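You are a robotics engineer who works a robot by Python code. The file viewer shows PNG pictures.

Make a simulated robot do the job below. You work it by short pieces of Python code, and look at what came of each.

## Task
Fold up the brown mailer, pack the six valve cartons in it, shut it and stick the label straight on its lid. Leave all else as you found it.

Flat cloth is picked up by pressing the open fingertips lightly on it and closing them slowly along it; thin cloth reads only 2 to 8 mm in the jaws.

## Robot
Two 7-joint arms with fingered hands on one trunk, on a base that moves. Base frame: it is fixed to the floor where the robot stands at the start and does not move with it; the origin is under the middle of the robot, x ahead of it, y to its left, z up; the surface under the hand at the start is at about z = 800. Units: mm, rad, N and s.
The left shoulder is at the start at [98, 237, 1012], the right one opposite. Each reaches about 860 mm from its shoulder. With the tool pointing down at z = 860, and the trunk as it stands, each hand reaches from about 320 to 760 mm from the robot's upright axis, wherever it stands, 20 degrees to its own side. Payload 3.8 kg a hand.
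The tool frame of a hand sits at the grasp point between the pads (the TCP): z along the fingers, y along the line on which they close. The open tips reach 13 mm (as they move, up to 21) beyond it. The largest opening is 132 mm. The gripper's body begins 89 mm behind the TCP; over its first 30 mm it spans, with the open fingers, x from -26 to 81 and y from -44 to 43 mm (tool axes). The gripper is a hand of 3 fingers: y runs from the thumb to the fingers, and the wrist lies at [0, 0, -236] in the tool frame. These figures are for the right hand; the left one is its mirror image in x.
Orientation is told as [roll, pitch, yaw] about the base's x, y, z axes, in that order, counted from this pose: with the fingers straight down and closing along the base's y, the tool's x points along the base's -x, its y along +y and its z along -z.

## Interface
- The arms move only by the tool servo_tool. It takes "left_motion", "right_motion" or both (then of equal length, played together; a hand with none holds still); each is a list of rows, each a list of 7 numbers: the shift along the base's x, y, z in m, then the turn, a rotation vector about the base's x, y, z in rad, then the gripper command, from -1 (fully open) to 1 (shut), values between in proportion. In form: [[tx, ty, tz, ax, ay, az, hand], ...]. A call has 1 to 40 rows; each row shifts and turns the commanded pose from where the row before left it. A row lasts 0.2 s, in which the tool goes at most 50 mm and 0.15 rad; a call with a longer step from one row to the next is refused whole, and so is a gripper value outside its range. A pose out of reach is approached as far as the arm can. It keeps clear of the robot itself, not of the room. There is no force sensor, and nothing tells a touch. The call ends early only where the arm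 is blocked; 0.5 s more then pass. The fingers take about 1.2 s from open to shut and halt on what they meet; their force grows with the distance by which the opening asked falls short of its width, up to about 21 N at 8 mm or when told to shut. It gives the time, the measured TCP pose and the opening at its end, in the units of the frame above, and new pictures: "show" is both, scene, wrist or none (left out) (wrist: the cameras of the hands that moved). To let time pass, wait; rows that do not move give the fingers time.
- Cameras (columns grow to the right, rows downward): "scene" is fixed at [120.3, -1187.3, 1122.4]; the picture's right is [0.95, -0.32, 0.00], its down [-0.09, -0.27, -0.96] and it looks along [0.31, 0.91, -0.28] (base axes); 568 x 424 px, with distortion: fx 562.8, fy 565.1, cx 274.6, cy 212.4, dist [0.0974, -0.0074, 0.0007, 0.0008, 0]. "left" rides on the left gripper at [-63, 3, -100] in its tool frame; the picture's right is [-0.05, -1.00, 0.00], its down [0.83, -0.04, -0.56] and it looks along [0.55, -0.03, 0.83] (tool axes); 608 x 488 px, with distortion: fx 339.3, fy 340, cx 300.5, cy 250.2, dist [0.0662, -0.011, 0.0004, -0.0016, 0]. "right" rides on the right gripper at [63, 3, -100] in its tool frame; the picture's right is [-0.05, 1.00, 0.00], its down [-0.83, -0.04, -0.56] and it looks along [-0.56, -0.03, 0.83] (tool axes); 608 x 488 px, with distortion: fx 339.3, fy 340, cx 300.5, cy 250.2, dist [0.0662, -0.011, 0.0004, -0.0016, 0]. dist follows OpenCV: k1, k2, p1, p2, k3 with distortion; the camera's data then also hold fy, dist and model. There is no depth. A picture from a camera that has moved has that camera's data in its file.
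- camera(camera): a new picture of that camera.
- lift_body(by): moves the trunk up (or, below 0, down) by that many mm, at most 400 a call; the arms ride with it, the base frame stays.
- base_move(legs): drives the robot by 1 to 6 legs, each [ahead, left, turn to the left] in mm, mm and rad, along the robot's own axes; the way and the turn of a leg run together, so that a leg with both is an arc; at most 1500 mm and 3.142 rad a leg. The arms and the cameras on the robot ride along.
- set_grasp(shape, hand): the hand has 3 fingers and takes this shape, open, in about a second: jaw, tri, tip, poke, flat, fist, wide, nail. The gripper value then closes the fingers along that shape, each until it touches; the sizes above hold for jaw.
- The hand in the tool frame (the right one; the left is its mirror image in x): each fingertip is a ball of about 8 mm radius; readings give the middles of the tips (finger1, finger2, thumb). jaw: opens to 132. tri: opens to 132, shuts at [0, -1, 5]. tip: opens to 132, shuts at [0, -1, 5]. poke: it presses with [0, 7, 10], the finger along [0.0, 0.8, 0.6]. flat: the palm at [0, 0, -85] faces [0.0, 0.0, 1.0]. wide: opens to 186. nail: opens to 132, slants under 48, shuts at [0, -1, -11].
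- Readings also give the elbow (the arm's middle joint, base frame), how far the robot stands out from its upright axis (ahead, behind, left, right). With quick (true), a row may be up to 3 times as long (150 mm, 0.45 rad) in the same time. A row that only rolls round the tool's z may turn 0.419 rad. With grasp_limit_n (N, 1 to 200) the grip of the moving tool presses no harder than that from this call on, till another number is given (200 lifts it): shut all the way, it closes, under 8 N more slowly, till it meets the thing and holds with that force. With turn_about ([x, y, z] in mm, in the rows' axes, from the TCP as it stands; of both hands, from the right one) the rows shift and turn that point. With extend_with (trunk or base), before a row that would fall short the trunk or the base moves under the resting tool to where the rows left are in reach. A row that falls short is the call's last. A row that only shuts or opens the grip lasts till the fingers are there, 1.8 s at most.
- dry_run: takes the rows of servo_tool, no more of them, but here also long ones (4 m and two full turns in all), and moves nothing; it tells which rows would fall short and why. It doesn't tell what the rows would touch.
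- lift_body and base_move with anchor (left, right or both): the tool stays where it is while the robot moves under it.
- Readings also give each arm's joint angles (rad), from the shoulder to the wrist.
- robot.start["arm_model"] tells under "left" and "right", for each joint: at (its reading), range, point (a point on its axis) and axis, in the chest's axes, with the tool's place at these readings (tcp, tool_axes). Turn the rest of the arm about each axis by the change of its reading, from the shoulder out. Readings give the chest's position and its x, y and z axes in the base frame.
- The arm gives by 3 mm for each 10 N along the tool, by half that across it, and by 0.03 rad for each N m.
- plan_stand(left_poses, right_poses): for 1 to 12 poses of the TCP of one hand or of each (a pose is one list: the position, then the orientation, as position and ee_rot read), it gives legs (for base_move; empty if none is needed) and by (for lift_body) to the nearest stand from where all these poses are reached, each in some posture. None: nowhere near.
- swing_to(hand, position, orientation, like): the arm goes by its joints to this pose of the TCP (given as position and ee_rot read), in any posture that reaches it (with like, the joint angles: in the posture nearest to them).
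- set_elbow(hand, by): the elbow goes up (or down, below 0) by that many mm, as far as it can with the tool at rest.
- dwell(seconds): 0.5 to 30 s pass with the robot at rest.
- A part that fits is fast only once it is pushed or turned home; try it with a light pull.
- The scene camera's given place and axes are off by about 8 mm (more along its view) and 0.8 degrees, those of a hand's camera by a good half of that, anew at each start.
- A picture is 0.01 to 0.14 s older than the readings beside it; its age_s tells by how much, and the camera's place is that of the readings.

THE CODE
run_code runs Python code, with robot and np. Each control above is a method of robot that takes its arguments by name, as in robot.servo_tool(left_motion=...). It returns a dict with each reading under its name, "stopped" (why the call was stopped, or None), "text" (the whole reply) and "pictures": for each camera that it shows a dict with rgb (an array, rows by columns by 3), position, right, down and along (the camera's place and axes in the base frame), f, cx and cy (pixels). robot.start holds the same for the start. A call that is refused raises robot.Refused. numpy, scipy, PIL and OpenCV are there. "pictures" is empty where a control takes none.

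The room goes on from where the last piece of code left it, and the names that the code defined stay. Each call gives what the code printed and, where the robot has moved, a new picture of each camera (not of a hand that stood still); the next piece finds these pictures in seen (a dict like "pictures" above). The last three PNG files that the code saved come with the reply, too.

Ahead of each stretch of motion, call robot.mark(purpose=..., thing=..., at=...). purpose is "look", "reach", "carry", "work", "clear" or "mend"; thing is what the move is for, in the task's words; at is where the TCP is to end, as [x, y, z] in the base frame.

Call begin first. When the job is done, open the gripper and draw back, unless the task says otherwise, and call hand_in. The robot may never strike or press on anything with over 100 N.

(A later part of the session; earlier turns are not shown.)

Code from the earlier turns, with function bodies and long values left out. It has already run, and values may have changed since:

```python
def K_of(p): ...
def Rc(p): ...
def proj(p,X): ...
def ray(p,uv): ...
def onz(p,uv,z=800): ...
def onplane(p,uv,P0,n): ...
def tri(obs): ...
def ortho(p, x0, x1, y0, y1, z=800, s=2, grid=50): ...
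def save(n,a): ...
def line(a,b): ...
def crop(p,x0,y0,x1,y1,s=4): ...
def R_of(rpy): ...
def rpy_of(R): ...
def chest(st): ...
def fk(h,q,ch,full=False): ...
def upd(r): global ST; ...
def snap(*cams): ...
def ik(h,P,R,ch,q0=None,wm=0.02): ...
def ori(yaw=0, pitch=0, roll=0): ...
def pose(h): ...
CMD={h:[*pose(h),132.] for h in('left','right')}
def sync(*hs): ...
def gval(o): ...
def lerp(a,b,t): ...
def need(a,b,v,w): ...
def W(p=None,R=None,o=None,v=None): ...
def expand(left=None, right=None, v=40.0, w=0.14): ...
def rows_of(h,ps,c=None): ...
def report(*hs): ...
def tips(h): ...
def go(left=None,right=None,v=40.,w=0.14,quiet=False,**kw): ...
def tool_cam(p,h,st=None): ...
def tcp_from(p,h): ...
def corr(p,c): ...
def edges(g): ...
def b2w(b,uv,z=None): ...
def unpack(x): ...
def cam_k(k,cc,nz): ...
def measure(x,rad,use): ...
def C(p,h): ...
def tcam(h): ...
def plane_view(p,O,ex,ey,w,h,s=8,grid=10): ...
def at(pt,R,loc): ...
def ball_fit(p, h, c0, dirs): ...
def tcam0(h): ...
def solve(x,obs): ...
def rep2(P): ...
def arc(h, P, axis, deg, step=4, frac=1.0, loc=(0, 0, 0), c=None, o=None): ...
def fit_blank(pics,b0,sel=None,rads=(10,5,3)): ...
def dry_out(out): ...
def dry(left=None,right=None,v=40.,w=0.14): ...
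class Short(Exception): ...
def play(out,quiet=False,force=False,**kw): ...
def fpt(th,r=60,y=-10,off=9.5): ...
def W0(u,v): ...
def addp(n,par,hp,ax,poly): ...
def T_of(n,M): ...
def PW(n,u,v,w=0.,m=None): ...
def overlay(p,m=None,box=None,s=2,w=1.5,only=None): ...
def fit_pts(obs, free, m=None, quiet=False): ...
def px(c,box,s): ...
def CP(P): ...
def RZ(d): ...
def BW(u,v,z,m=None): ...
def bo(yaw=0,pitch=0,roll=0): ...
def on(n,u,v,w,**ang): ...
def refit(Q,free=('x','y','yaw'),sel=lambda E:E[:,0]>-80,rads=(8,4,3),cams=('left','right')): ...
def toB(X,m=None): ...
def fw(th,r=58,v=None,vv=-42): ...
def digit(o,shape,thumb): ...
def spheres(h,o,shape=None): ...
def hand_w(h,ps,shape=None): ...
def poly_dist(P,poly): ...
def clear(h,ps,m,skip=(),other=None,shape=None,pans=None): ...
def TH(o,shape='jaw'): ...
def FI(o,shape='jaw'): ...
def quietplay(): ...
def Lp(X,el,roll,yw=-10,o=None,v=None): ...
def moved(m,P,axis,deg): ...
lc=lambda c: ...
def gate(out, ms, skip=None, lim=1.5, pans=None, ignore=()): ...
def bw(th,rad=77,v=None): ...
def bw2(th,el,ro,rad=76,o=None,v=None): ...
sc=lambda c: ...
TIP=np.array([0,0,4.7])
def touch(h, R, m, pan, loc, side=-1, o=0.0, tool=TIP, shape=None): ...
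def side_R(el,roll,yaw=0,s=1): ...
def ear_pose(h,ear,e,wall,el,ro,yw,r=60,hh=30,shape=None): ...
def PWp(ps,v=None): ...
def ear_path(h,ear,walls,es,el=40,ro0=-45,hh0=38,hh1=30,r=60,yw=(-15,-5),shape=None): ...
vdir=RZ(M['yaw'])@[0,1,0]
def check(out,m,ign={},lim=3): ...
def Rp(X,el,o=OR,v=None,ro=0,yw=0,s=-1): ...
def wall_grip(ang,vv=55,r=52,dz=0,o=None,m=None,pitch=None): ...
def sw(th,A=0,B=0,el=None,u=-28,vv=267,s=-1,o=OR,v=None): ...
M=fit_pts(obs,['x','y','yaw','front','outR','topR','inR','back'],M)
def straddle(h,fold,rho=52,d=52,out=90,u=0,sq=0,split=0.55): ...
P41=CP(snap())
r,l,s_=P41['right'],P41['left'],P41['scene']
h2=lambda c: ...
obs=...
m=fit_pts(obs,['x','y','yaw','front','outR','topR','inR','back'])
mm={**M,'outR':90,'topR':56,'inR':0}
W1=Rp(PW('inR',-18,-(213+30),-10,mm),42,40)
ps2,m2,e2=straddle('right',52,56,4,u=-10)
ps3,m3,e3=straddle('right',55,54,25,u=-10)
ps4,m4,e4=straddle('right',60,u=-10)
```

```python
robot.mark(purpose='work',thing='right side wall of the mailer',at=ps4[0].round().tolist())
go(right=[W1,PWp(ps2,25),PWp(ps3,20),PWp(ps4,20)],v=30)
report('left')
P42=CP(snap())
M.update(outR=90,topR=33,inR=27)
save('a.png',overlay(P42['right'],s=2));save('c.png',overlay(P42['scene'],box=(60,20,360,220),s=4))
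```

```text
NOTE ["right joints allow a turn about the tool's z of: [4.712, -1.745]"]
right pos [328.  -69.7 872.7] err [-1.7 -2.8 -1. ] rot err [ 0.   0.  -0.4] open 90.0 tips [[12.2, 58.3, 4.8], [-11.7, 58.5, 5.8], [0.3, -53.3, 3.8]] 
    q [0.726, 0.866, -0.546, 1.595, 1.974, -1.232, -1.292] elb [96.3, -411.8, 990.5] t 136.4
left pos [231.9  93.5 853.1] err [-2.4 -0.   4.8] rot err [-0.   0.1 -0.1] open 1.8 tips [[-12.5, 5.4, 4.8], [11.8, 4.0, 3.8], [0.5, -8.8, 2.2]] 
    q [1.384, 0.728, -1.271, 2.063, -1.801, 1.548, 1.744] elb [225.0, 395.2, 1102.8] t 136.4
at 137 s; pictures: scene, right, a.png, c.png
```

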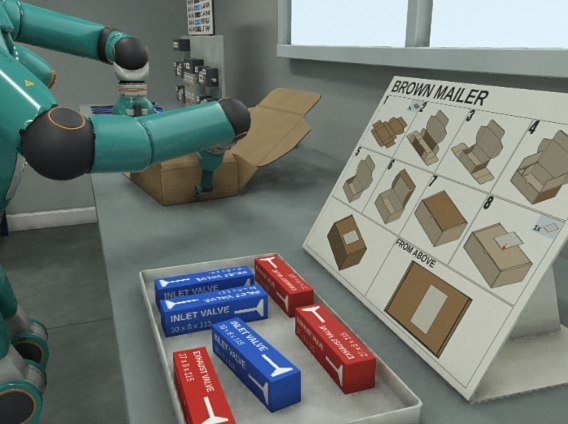

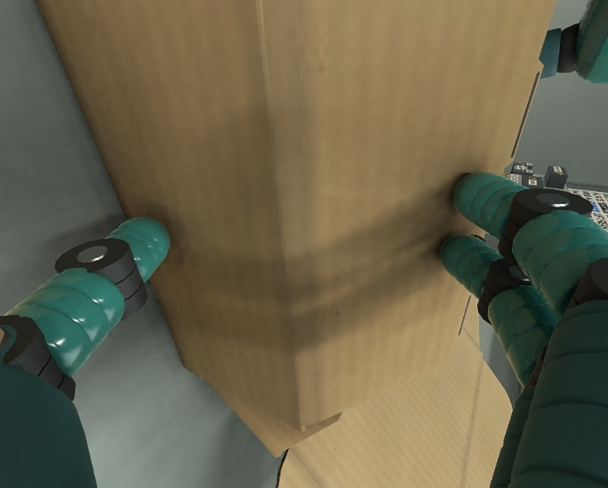

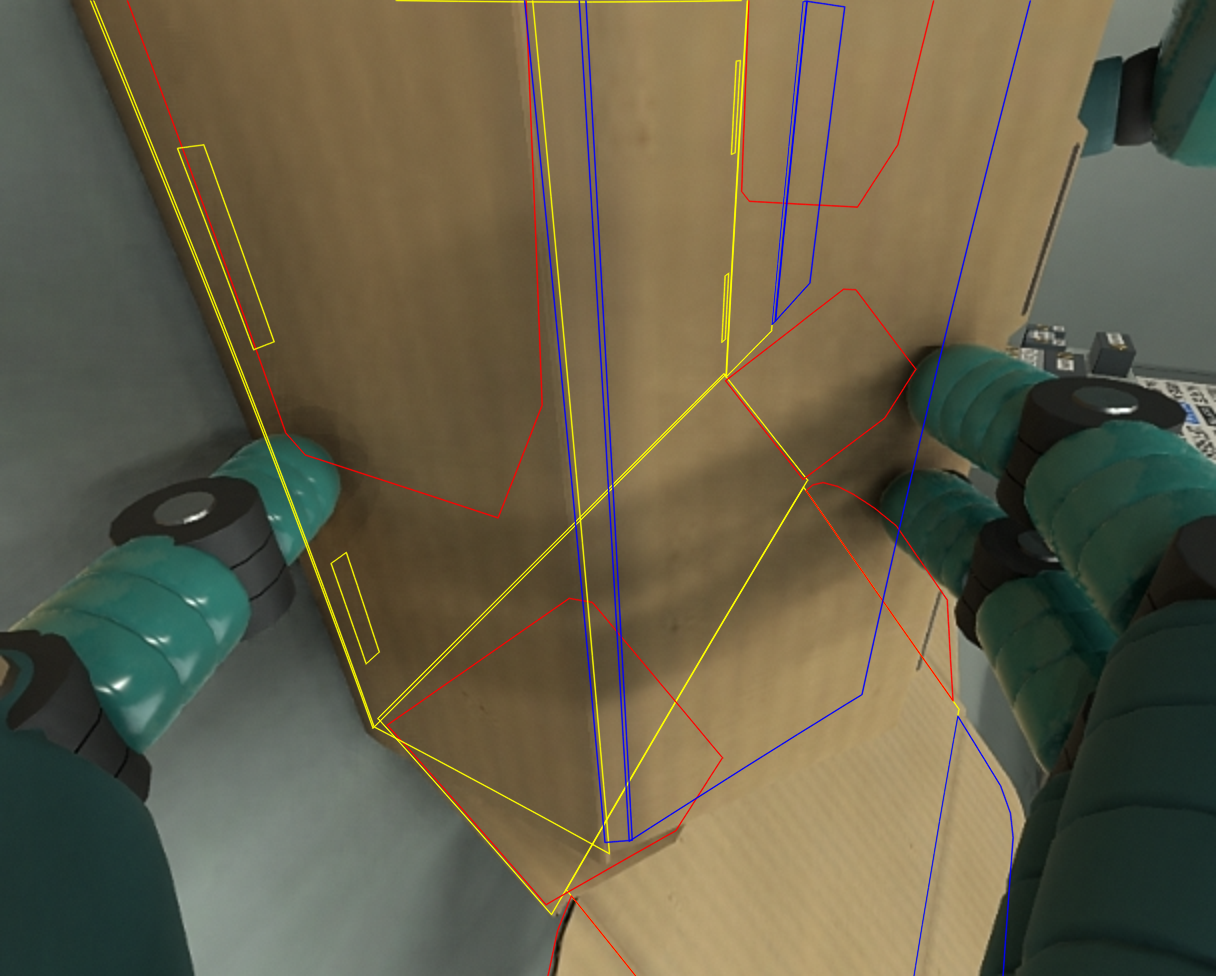

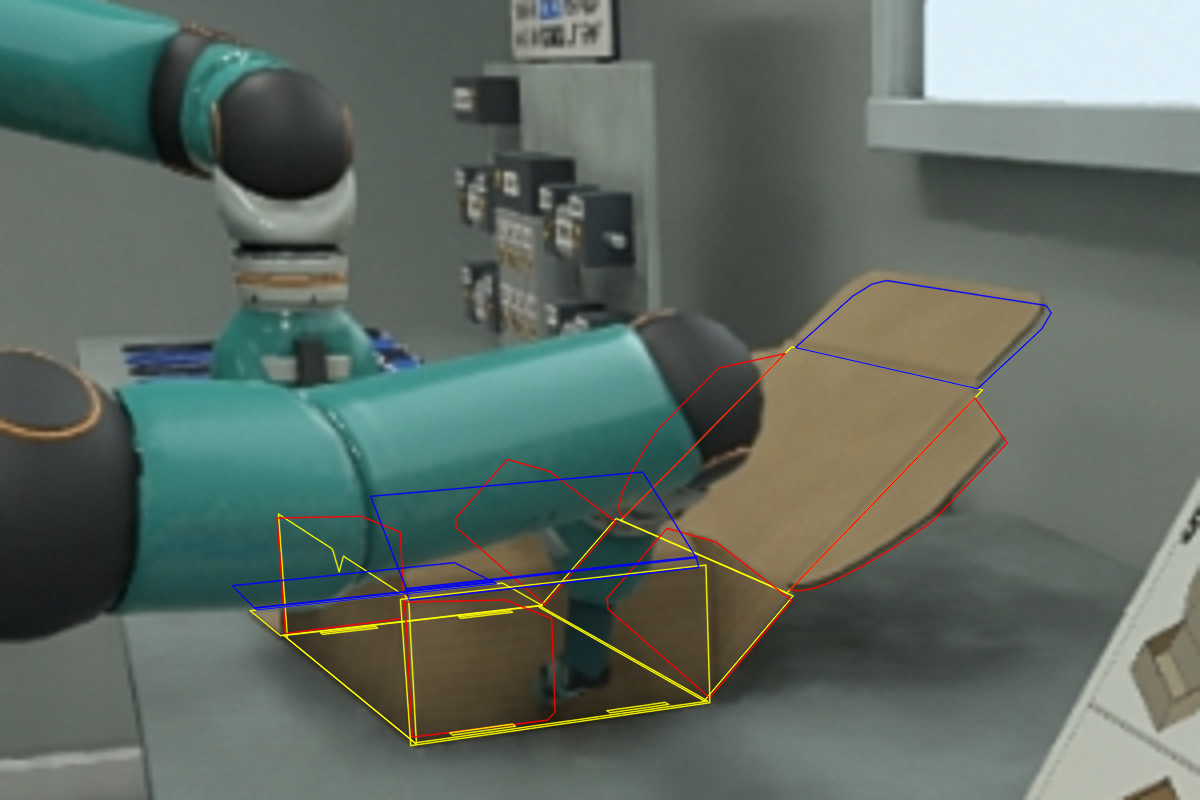

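```python
M.update(topR=50,inR=1)
def ear_grip(ear,e,wall,hh=48,r=42,phi=40,o=None,back=0,dz=0,flip=1,m=None):
    s=1 if ear[2]=='L' else -1;mm=1 if ear[0]=='b' else -1
    m={**(m or M),ear:e,('back' if mm>0 else 'front'):wall}
    Rr,t=T_of(ear,m);eh=Rr[:,0]*mm;er=Rr[:,1]*s
    z=-(np.cos(np.radians(phi))*eh+np.sin(np.radians(phi))*er);y=Rr[:,2]*np.sign(Rr[:,2]@vdir())*flip
    R=np.c_[np.cross(y,z),y,z]
    return [at(PW(ear,mm*(81.2+hh),s*(128.5+r),0,m),R,TIP)-z*back+[0,0,dz],R,o],m
print(vdir(),TIP)
for phi in (20,30,40):
  for e,w_,o,bk in((71,43.5,45,55),(71,43.5,45,0),(80,65,3,0),(90,90,3,0)):
    ps,m_=ear_grip('beL',e,w_,phi=phi,o=o,back=bk)
    print(phi,e,w_,ps[0].round(),(ps[1][:,2]).round(2),clear('left',ps,m_,other=CMD['right'])[:4])
```

```text
Traceback (most recent call last):
  File "code83", line 9, in <module>
    print(vdir(),TIP)
          ~~~~^^
TypeError: 'numpy.ndarray' object is not callable
at 137 s; pictures: none, as the robot has not moved
```

```python
def UD(m=None): return RZ((m or M)['yaw'])@np.array([1.,0,0])
def VD(m=None): return RZ((m or M)['yaw'])@np.array([0.,1,0])
def ear_grip(ear,e,wall,hh=48,r=42,phi=40,o=None,back=0,dz=0,flip=1,m=None):
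    s=1 if ear[2]=='L' else -1;mm=1 if ear[0]=='b' else -1
    m={**(m or M),ear:e,('back' if mm>0 else 'front'):wall}
    Rr,t=T_of(ear,m);eh=Rr[:,0]*mm;er=Rr[:,1]*s
    z=-(np.cos(np.radians(phi))*eh+np.sin(np.radians(phi))*er);y=Rr[:,2]*np.sign(Rr[:,2]@VD())*flip
    R=np.c_[np.cross(y,z),y,z]
    return [at(PW(ear,mm*(81.2+hh),s*(128.5+r),0,m),R,TIP)-z*back+[0,0,dz],R,o],m
print(TIP)
for phi in (20,30,40):
  for e,w_,o,bk in((71,43.5,45,55),(71,43.5,45,0),(80,65,3,0),(90,90,3,0)):
    ps,m_=ear_grip('beL',e,w_,phi=phi,o=o,back=bk)
    print(phi,e,w_,ps[0].round(),(ps[1][:,2]).round(2),clear('left',ps,m_,other=CMD['right'])[:4])
```

```text
[0.  0.  4.7]
20 71 43.5 [415. 216. 916.] [-0.44 -0.18 -0.88] [('wingL', (29.3, 'cam')), ('lid', (33.0, 'cam')), ('beL', (34.6, 'f2tip')), ('tuck', (36.1, 'cam'))]
20 71 43.5 [391. 206. 868.] [-0.44 -0.18 -0.88] [('wingL', (7.7, 'cam')), ('lid', (11.1, 'cam')), ('beL', (21.0, 'f1tip')), ('back', (33.6, 'f1tip'))]
20 80 65 [365. 195. 867.] [-0.08 -0.07 -0.99] [('beL', (-0.0, 'f2tip')), ('wingL', (8.3, 'cam')), ('lid', (10.5, 'cam')), ('back', (22.4, 'f1tip'))]
20 90 90 [340. 184. 854.] [ 0.34  0.05 -0.94] [('beL', (0.0, 'f2tip')), ('wingL', (8.5, 'cam')), ('lid', (9.8, 'cam')), ('feL', (20.8, 'f22'))]
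30 71 43.5 [405. 217. 920.] [-0.28 -0.21 -0.94] [('beL', (33.3, 'f2tip')), ('wingL', (40.4, 'f1tip')), ('back', (61.6, 'f1tip')), ('lid', (63.6, 'f1tip'))]
30 71 43.5 [390. 206. 868.] [-0.28 -0.21 -0.94] [('beL', (21.0, 'f1tip')), ('wingL', (29.4, 'cam')), ('lid', (33.9, 'cam')), ('back', (34.2, 'f1tip'))]
30 80 65 [365. 195. 867.] [ 0.09 -0.07 -0.99] [('beL', (-0.0, 'f1tip')), ('back', (23.1, 'f1tip')), ('wingL', (30.9, 'cam')), ('lid', (33.1, 'f1tip'))]
30 90 90 [339. 184. 854.] [ 0.49  0.07 -0.87] [('beL', (0.0, 'f2tip')), ('feL', (19.6, 'f21')), ('back', (23.1, 'f1tip')), ('wingL', (31.5, 'cam'))]
40 71 43.5 [395. 219. 921.] [-0.1  -0.23 -0.97] [('beL', (30.9, 'f2tip')), ('wingL', (49.8, 'f1tip')), ('back', (68.1, 'f1tip')), ('lid', (71.3, 'f1tip'))]
40 71 43.5 [389. 206. 868.] [-0.1  -0.23 -0.97] [('beL', (21.0, 'f1tip')), ('back', (35.1, 'f1tip')), ('wingL', (35.4, 'f1tip')), ('outL', (45.5, 'f2tip'))]
40 80 65 [364. 195. 867.] [ 0.26 -0.07 -0.96] [('beL', (-0.0, 'f1tip')), ('back', (24.3, 'f1tip')), ('wingL', (31.5, 'f1tip')), ('lid', (33.2, 'f1tip'))]
40 90 90 [339. 184. 853.] [ 0.64  0.1  -0.77] [('beL', (0.0, 'f1tip')), ('feL', (17.8, 'f21')), ('back', (24.3, 'f1tip')), ('outL', (30.3, 'f2tip'))]
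at 137 s; pictures: none, as the robot has not moved
```

```python
pre,_=ear_grip('beL',71,43.5,phi=30,o=45,back=50)
p0=pose('left')[0]
out=expand(left=[W(p0,None,26),W(p0+[-3,2,50],None,36,30),W(BW(-20,110,935),bo(45,0),45),PWp(pre)],v=40)
check(out,{**M,'front':85},ign={'left':('front',)})
print(min(dict(clear('left',ps,{**M,'front':80}))['front'][0] for ps in out['left'][3:]))
robot.mark(purpose='reach',thing='rear left ear of the mailer',at=pre[0].round().tolist())
play(out);report('right')
P43=CP(snap())
save('a.png',overlay(P43['right'],s=2));save('b.png',overlay(P43['left'],s=2));save('c.png',overlay(P43['scene'],box=(60,20,360,220),s=4))
```

```text
clearance [(13.9, 'left', 14, 'beL', 'f1tip'), (14.9, 'left', 15, 'beL', 'f1tip'), (19.5, 'left', 16, 'beL', 'f2tip')]
18.8
NOTE ["left joints allow a turn about the tool's z of: [1.92, -4.014]"]
left pos [401.4 217.2 915.2] err [-2.2  0.8  0.3] rot err [-0.2 -0.2 -0.2] open 45.4 tips [[-12.1, 30.2, 4.8], [12.1, 30.2, 5.2], [0.0, -31.7, 4.8]] 
    q [1.422, 0.857, -1.056, 1.248, -1.382, 1.681, -1.005] elb [214.6, 426.3, 1135.7] t 140.7
right pos [329.3 -69.7 873.3] err [-0.4 -2.8 -0.4] rot err [-0.1  0.  -0.2] open 89.3 tips [[12.3, 52.6, 4.7], [-12.0, 53.2, 5.3], [0.5, -53.2, 5.1]] 
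    q [0.737, 0.878, -0.564, 1.597, 1.988, -1.22, -1.299] elb [96.1, -415.3, 995.5] t 140.7
at 141 s; pictures: scene, right, left, a.png, b.png, c.png
```

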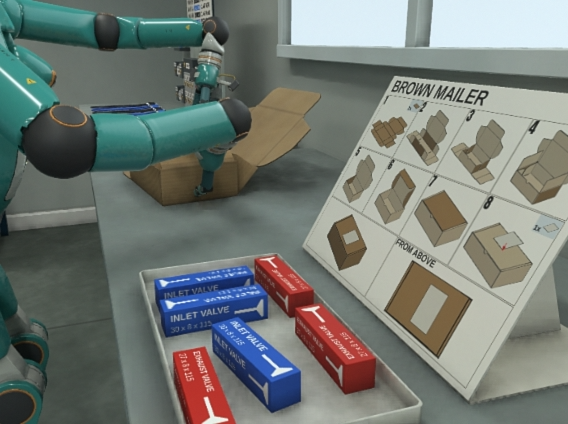

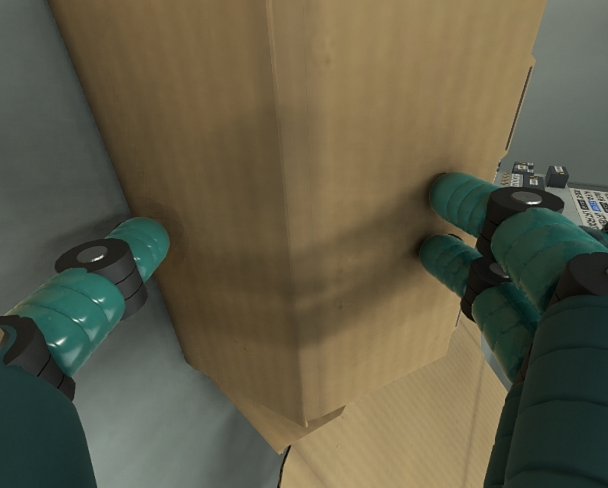

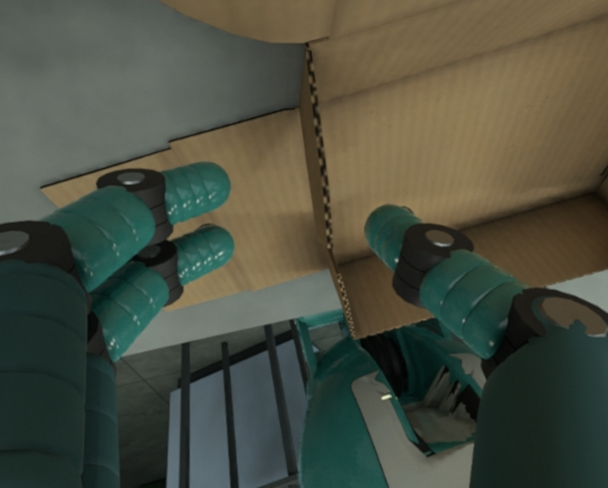

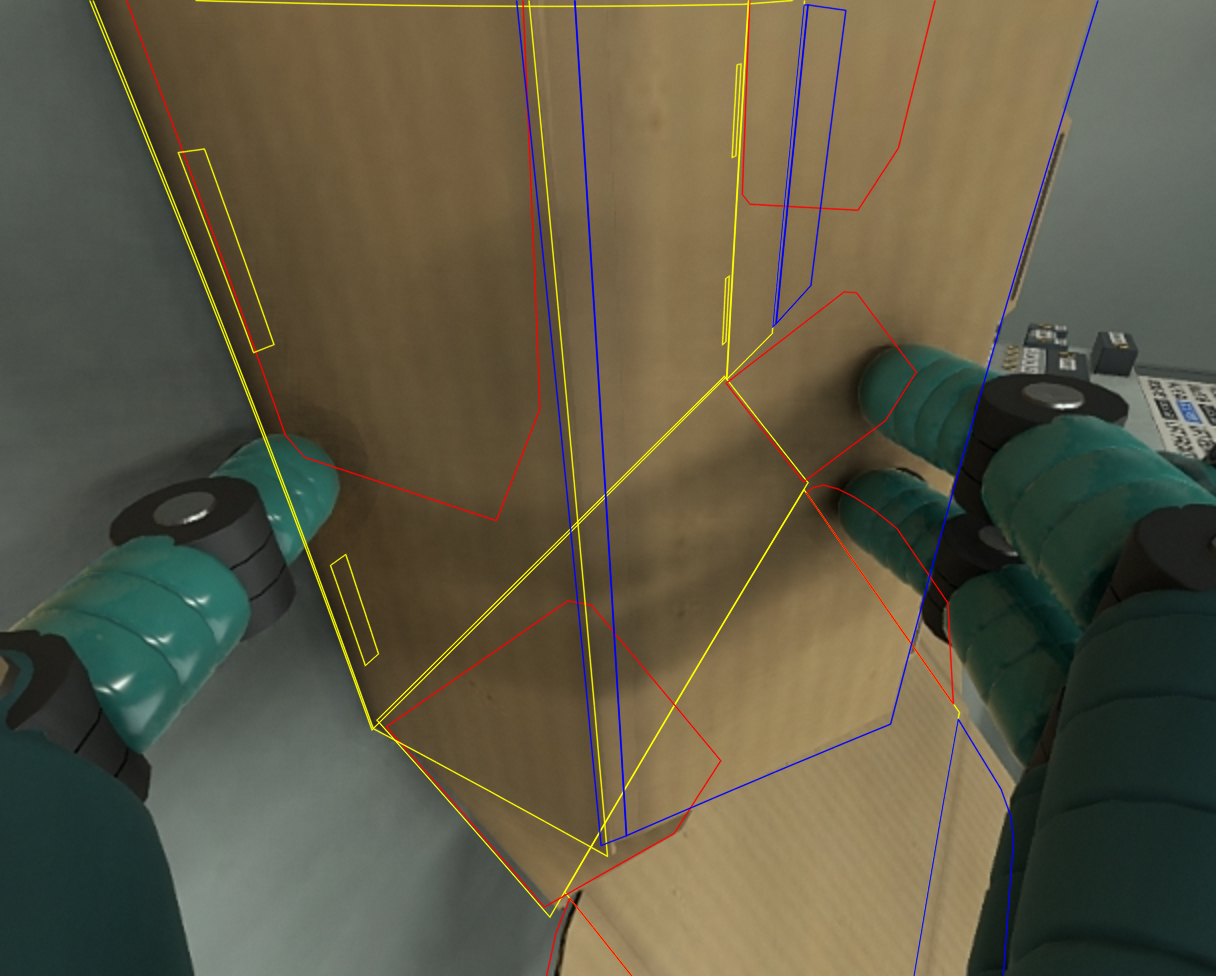

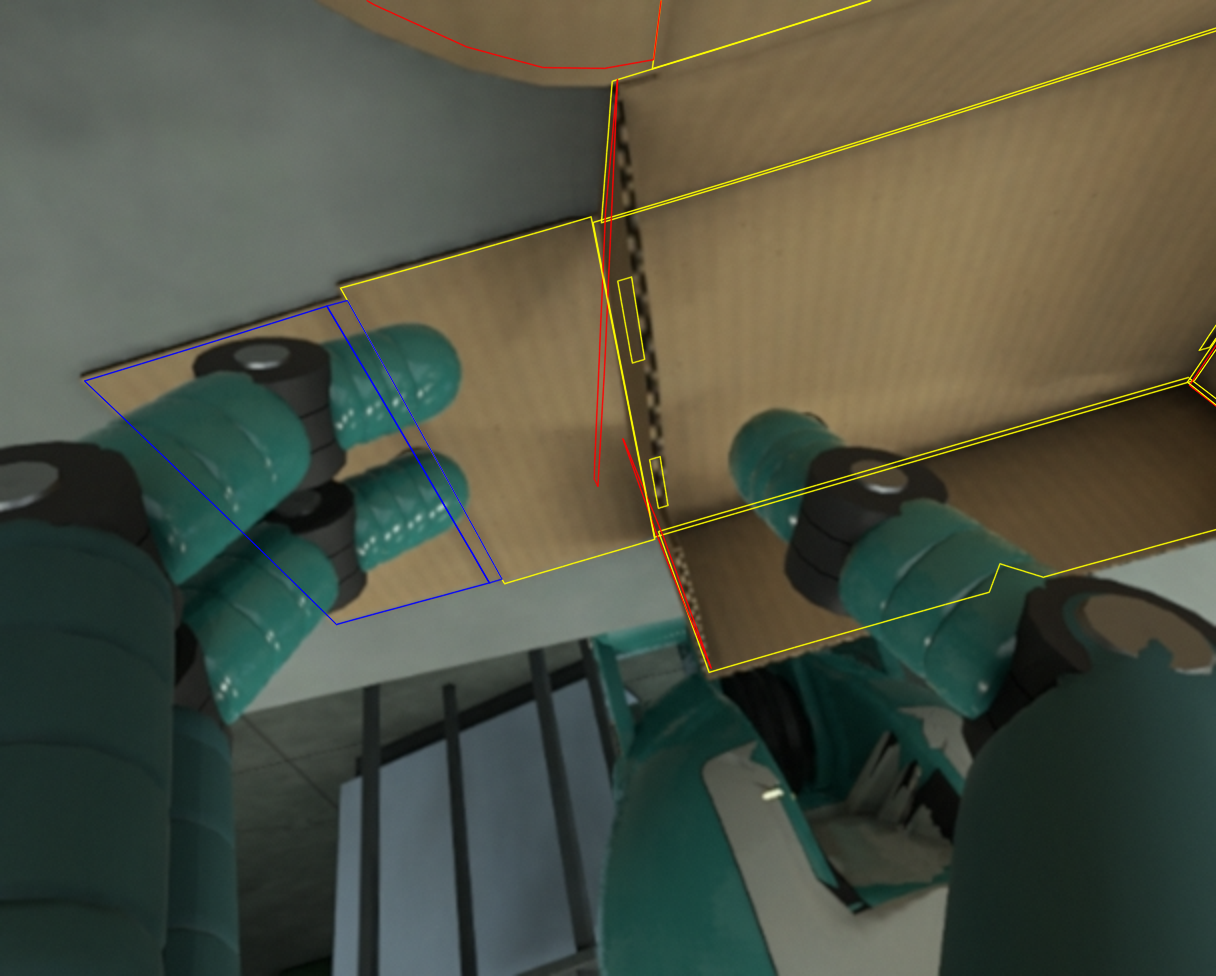

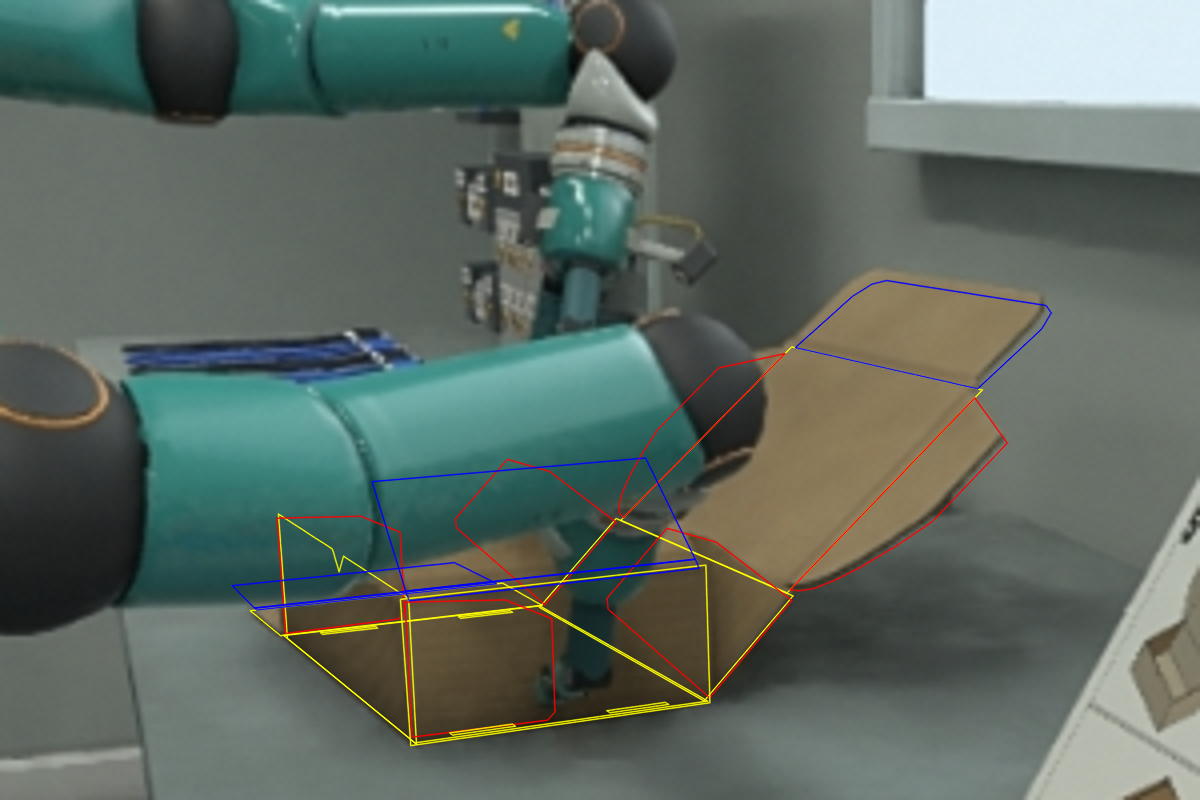

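```python
r,l,s_=P43['right'],P43['left'],P43['scene']
obs=[(l,'outL',(83,206.8,1.5),h2((340,285))),(l,'inL',(75.8,286,1.5),h2((82,377))),(l,'outL',(-83,206.8,1.5),h2((503,584))),(l,'outL',(83,131.2,1.5),h2((592,217))),
 (l,'beL',(154.5,128.5,0),(150.7,180.5,0),h2((633,230))),(l,'beL',(150.7,180.5,0),(138.5,205.2,0),h2((660,480))),
 (l,'back',(156.5,120.8,1.5),h2((655,75))),(l,'front',(-156.6,128.5,1.5),h2((714,676))),(l,'front',(-156.6,-100,1.5),(-156.6,100,1.5),h2((1200,536))),
 (l,'floor',(-80,-100,1.5),(-80,100,1.5),h2((1100,408))),(l,'feL',(-154.5,128.5,0),(-150.7,180.5,0),h2((682,560))),
 (r,'outR',(83,-131.2,-1.5),h2((375,722))),(r,'outR',(83,-206.8,-1.5),h2((612,853))),(r,'inR',(75.8,-286,-1.5),h2((893,705))),(r,'inR',(-75.8,-286,-1.5),(75.8,-286,-1.5),h2((1090,20)))]
m=fit_pts(obs,['x','y','yaw','front','back','beL','feL','outR','topR'])
save('b.png',overlay(l,m,s=2))
```

```text
{'x': 321.1, 'y': 51.7, 'yaw': 8.2, 'front': 88.8, 'back': 44.3, 'beL': 82.8, 'feL': 88.3, 'outR': 93.0, 'topR': 49.5} res [-0.3  0.8 -0.1  0.8 -0.5 -0.3 -0.6 -0.2 -0.6  0.2  0.   0.  -3.5 -0.2  0.6 -0.3  0.  -5.8  5.4 -1.6 -2.3 -0.3  1.4 -0.6]
at 141 s; pictures: b.png
```

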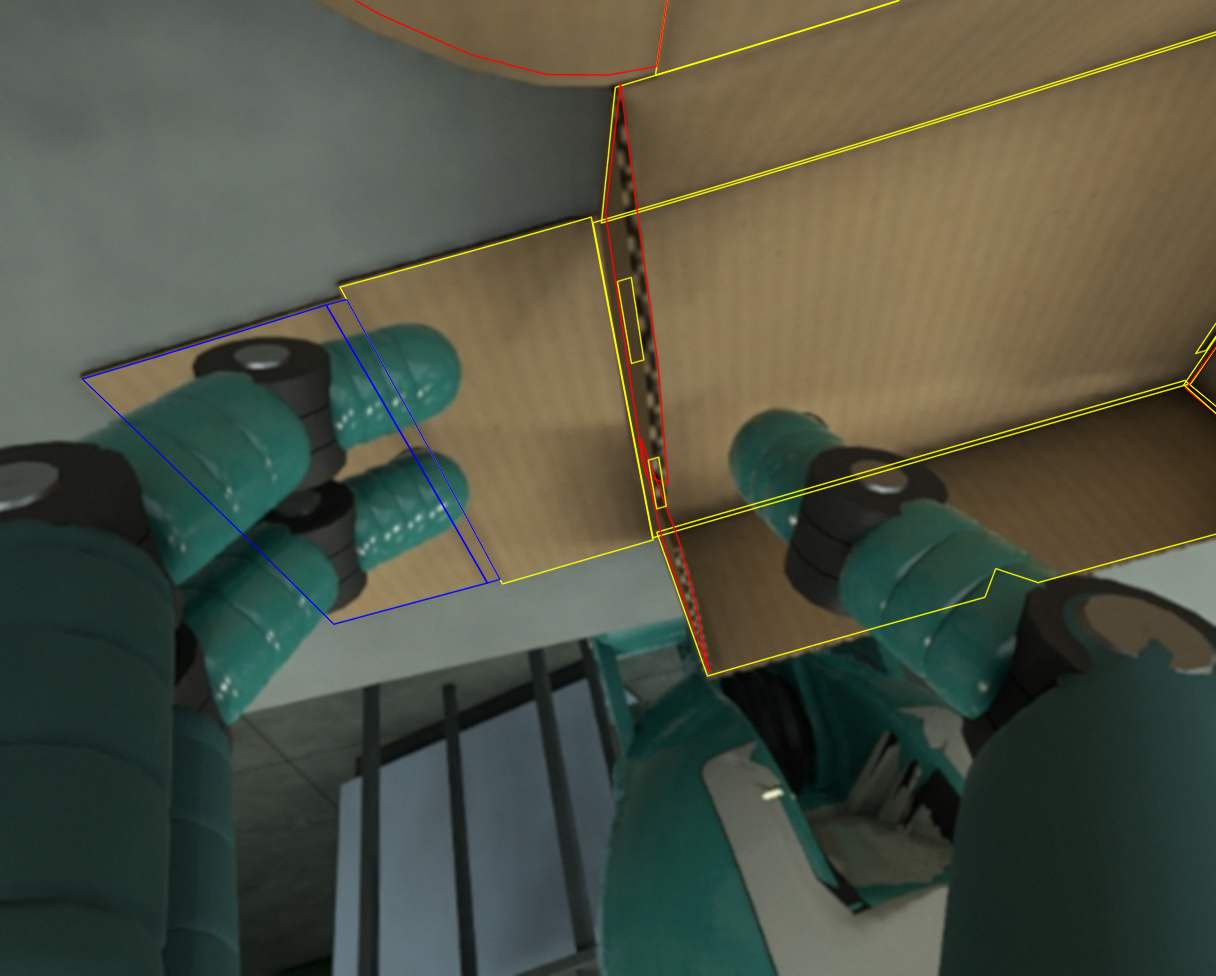

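```python
M.update(m)
g,_=ear_grip('beL',85,44.3,phi=30,o=24)
robot.mark(purpose='reach',thing='rear left ear of the mailer',at=g[0].round().tolist())
out=expand(left=[PWp(g,22),W(o=0)])
wp=[PWp(ear_grip('beL',np.interp(a,[44,90],[85,90]),a,phi=30,o=0)[0]) for a in np.linspace(44.3,90,9)[1:]]
play(out,quiet=True);report('left')
robot.mark(purpose='work',thing='back wall of the mailer',at=wp[-1][0].round().tolist())
go(left=wp,v=15);report('right')
M.update(back=90,beL=90,beR=95)
P44=CP(snap())
save('a.png',overlay(P44['right'],s=2));save('b.png',overlay(P44['left'],s=2));save('c.png',overlay(P44['scene'],box=(60,20,360,220),s=4))
```

```text
NOTE ["left joints allow a turn about the tool's z of: [2.269, -3.665]"]
left pos [386.5 197.5 868.3] err [-2.3  2.3 -1.4] rot err [-0.  -0.3 -0.1] open 0.0 tips [[-12.5, 6.4, 5.4], [12.3, 7.2, 4.1], [-0.5, -8.0, 4.3]] 
    q [1.41, 0.785, -1.148, 1.306, -1.491, 1.634, -0.707] elb [219.7, 409.6, 1118.1] t 143.7
NOTE ["left joints allow a turn about the tool's z of: [4.014, -3.491]"]
left pos [339.7 184.5 851.9] err [ 0.5  0.4 -1.9] rot err [ 0.2 -0.4  0.4] open 0.0 tips [[-12.5, 6.4, 5.4], [11.7, 6.2, 5.4], [0.3, -7.3, 3.9]] 
    q [1.292, 0.942, -1.342, 2.204, -2.436, 1.525, 0.173] elb [186.9, 459.6, 1105.9] t 145.7
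right pos [329.3 -69.8 873.2] err [-0.4 -2.9 -0.5] rot err [-0.1  0.2 -0.2] open 88.8 tips [[12.0, 52.3, 4.4], [-12.8, 51.8, 4.5], [0.5, -53.2, 5.1]] 
    q [0.737, 0.878, -0.565, 1.595, 1.99, -1.222, -1.3] elb [96.1, -415.3, 995.5] t 145.7
at 146 s; pictures: scene, left, a.png, b.png, c.png
```

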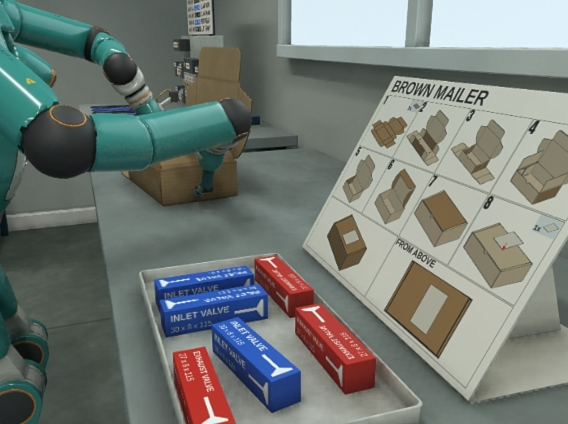

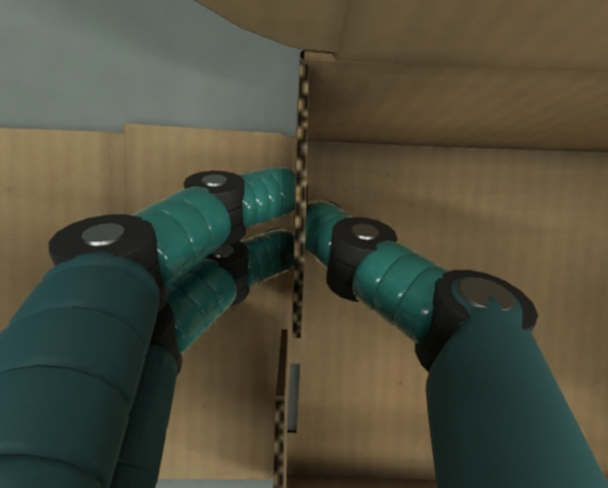

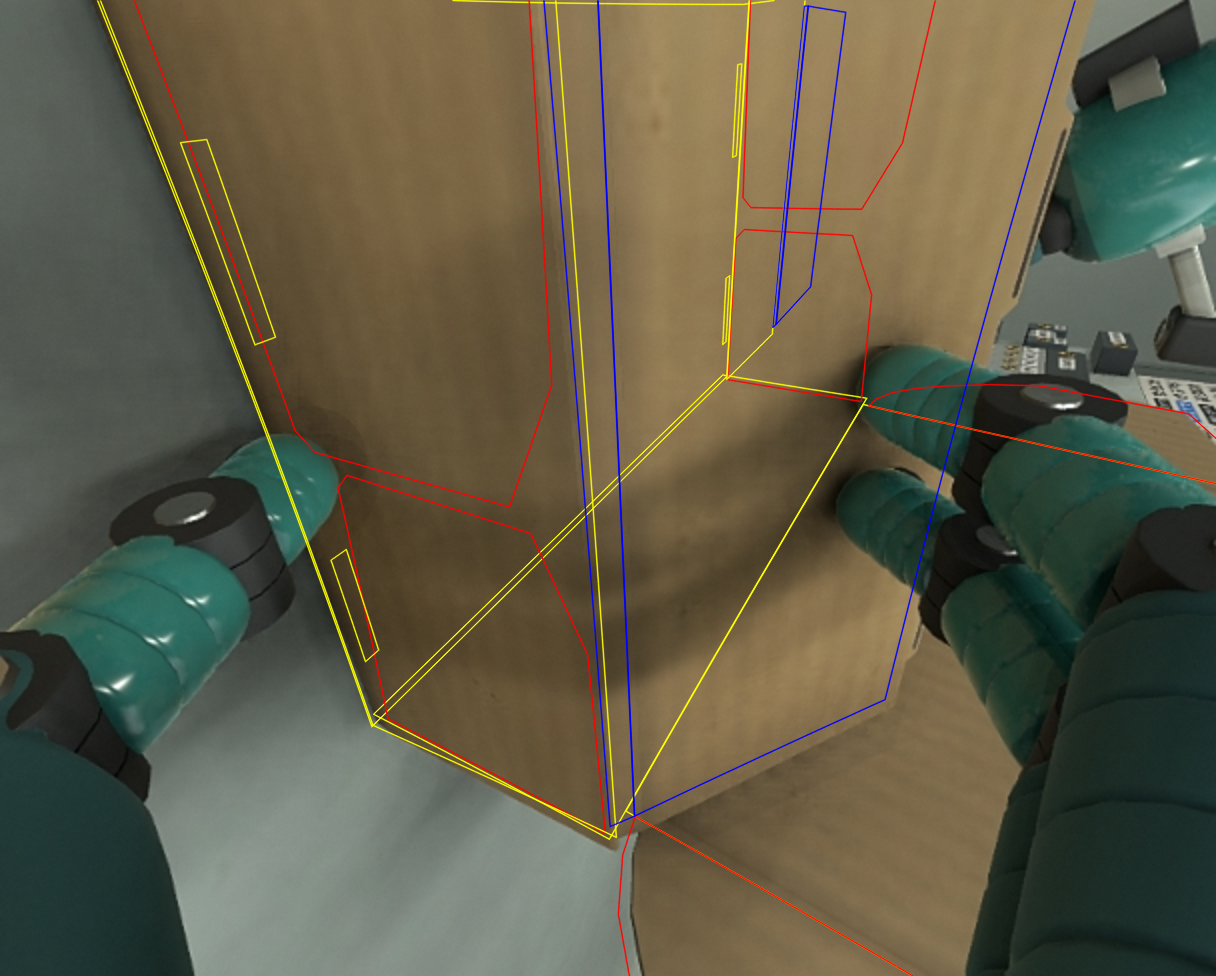

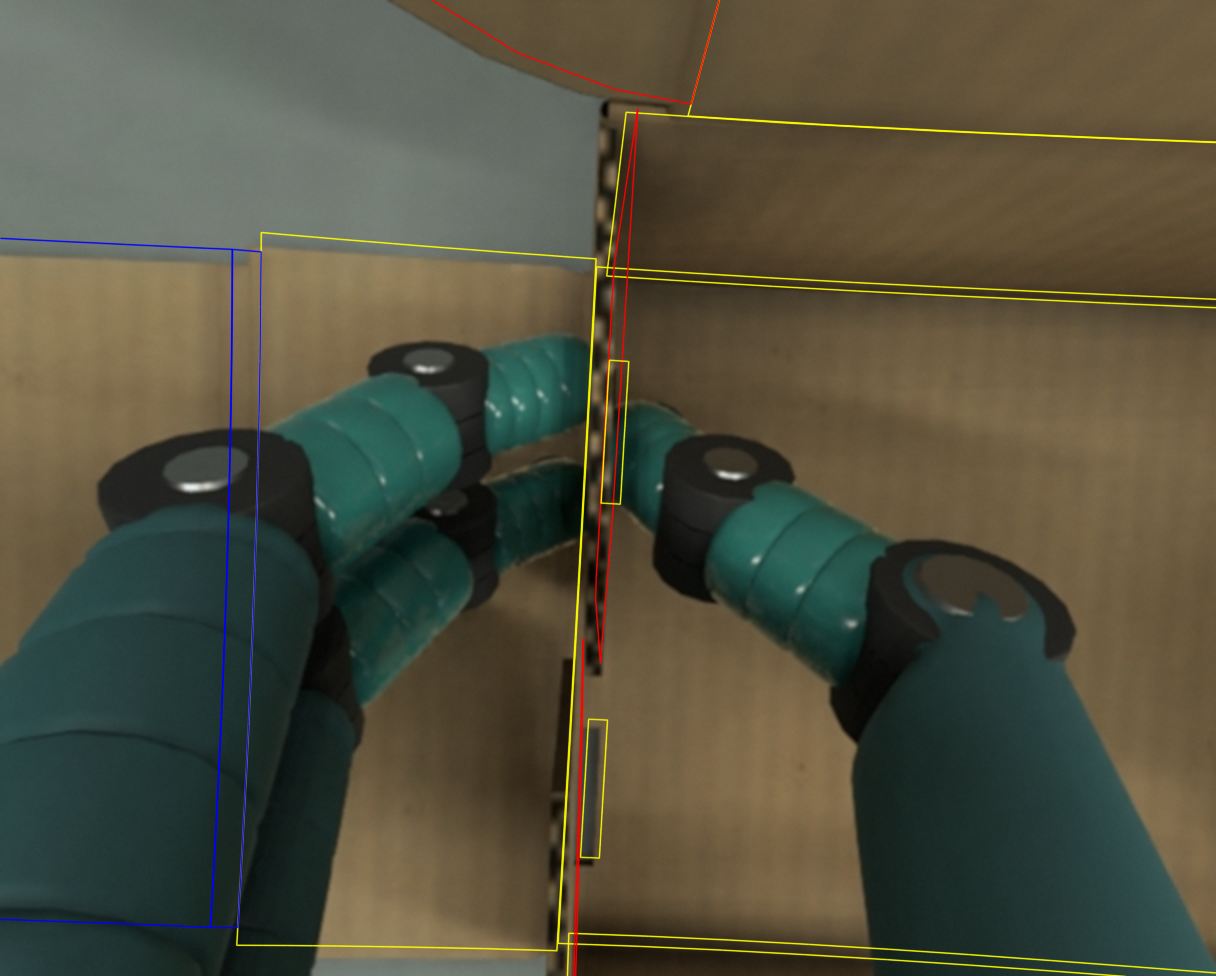

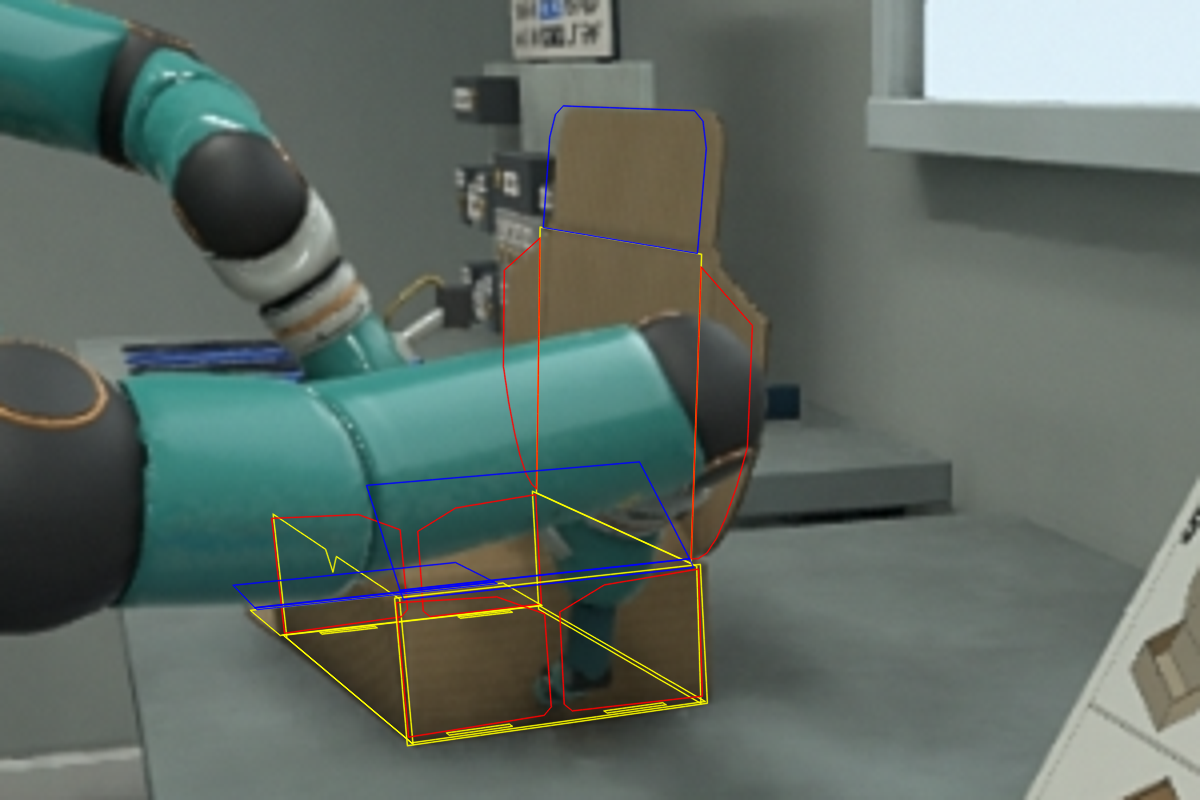

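```python
r,l,s_=P44['right'],P44['left'],P44['scene']
obs=[(l,'outL',(83,206.8,1.5),h2((249,247))),(l,'outL',(83,131.2,1.5),(83,206.8,1.5),h2((560,267))),(l,'outL',(-83,131.2,1.5),(-83,206.8,1.5),h2((450,958))),(l,'inL',(78.8,213,1.5),(75.8,286,1.5),h2((20,256))),
 (l,'back',(156.5,120.8,1.5),h2((668,113))),(l,'floor',(-43.2,124.5,1.5),h2((588,796))),(l,'floor',(79.7,-100,1.5),(79.7,100,1.5),h2((1000,296))),(l,'floor',(-79.7,-100,1.5),(-79.7,100,1.5),h2((700,958))),
 (l,'beL',(154.5,128.5,0),(150.7,180.5,0),h2((604,300))),(l,'feL',(-154.5,128.5,0),(-150.7,180.5,0),h2((558,900))),
 (r,'outR',(83,-131.2,-1.5),h2((372,724))),(r,'outR',(83,-206.8,-1.5),h2((614,850))),(r,'inR',(75.8,-286,-1.5),h2((895,703))),(r,'inR',(-75.8,-286,-1.5),(75.8,-286,-1.5),h2((1088,20))),
 (r,'outR',(-83,-131.2,-1.5),(83,-131.2,-1.5),h2((110,50))),(r,'outR',(-83,-206.8,-1.5),(83,-206.8,-1.5),h2((533,20))),
 (s_,'tuck',(386,-96,0),(386,96,0),sc((640,109))),(s_,'wingR',(227,-185.7,0),(286.5,-185.7,0),sc((770,350)))]
m=fit_pts(obs,['x','y','yaw','back','beL','feL','outR','topR','lid'])
save('a.png',overlay(r,m,s=2));save('b.png',overlay(l,m,s=2))
```

```text
{'x': 319.7, 'y': 53.3, 'yaw': 8.8, 'back': 88.0, 'beL': 92.5, 'feL': 88.7, 'outR': 91.1, 'topR': 51.6, 'lid': -5.5} res [-0.1 -0.5  0.1  0.2 -0.1 -0.6 -0.  -0.3  0.9  2.6 -2.2  0.  -0.  -0.1  1.2 -1.7 -0.8 -0.9  1.2 -0.2 -1.   0.8  0.3  0.1]
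at 146 s; pictures: a.png, b.png
```

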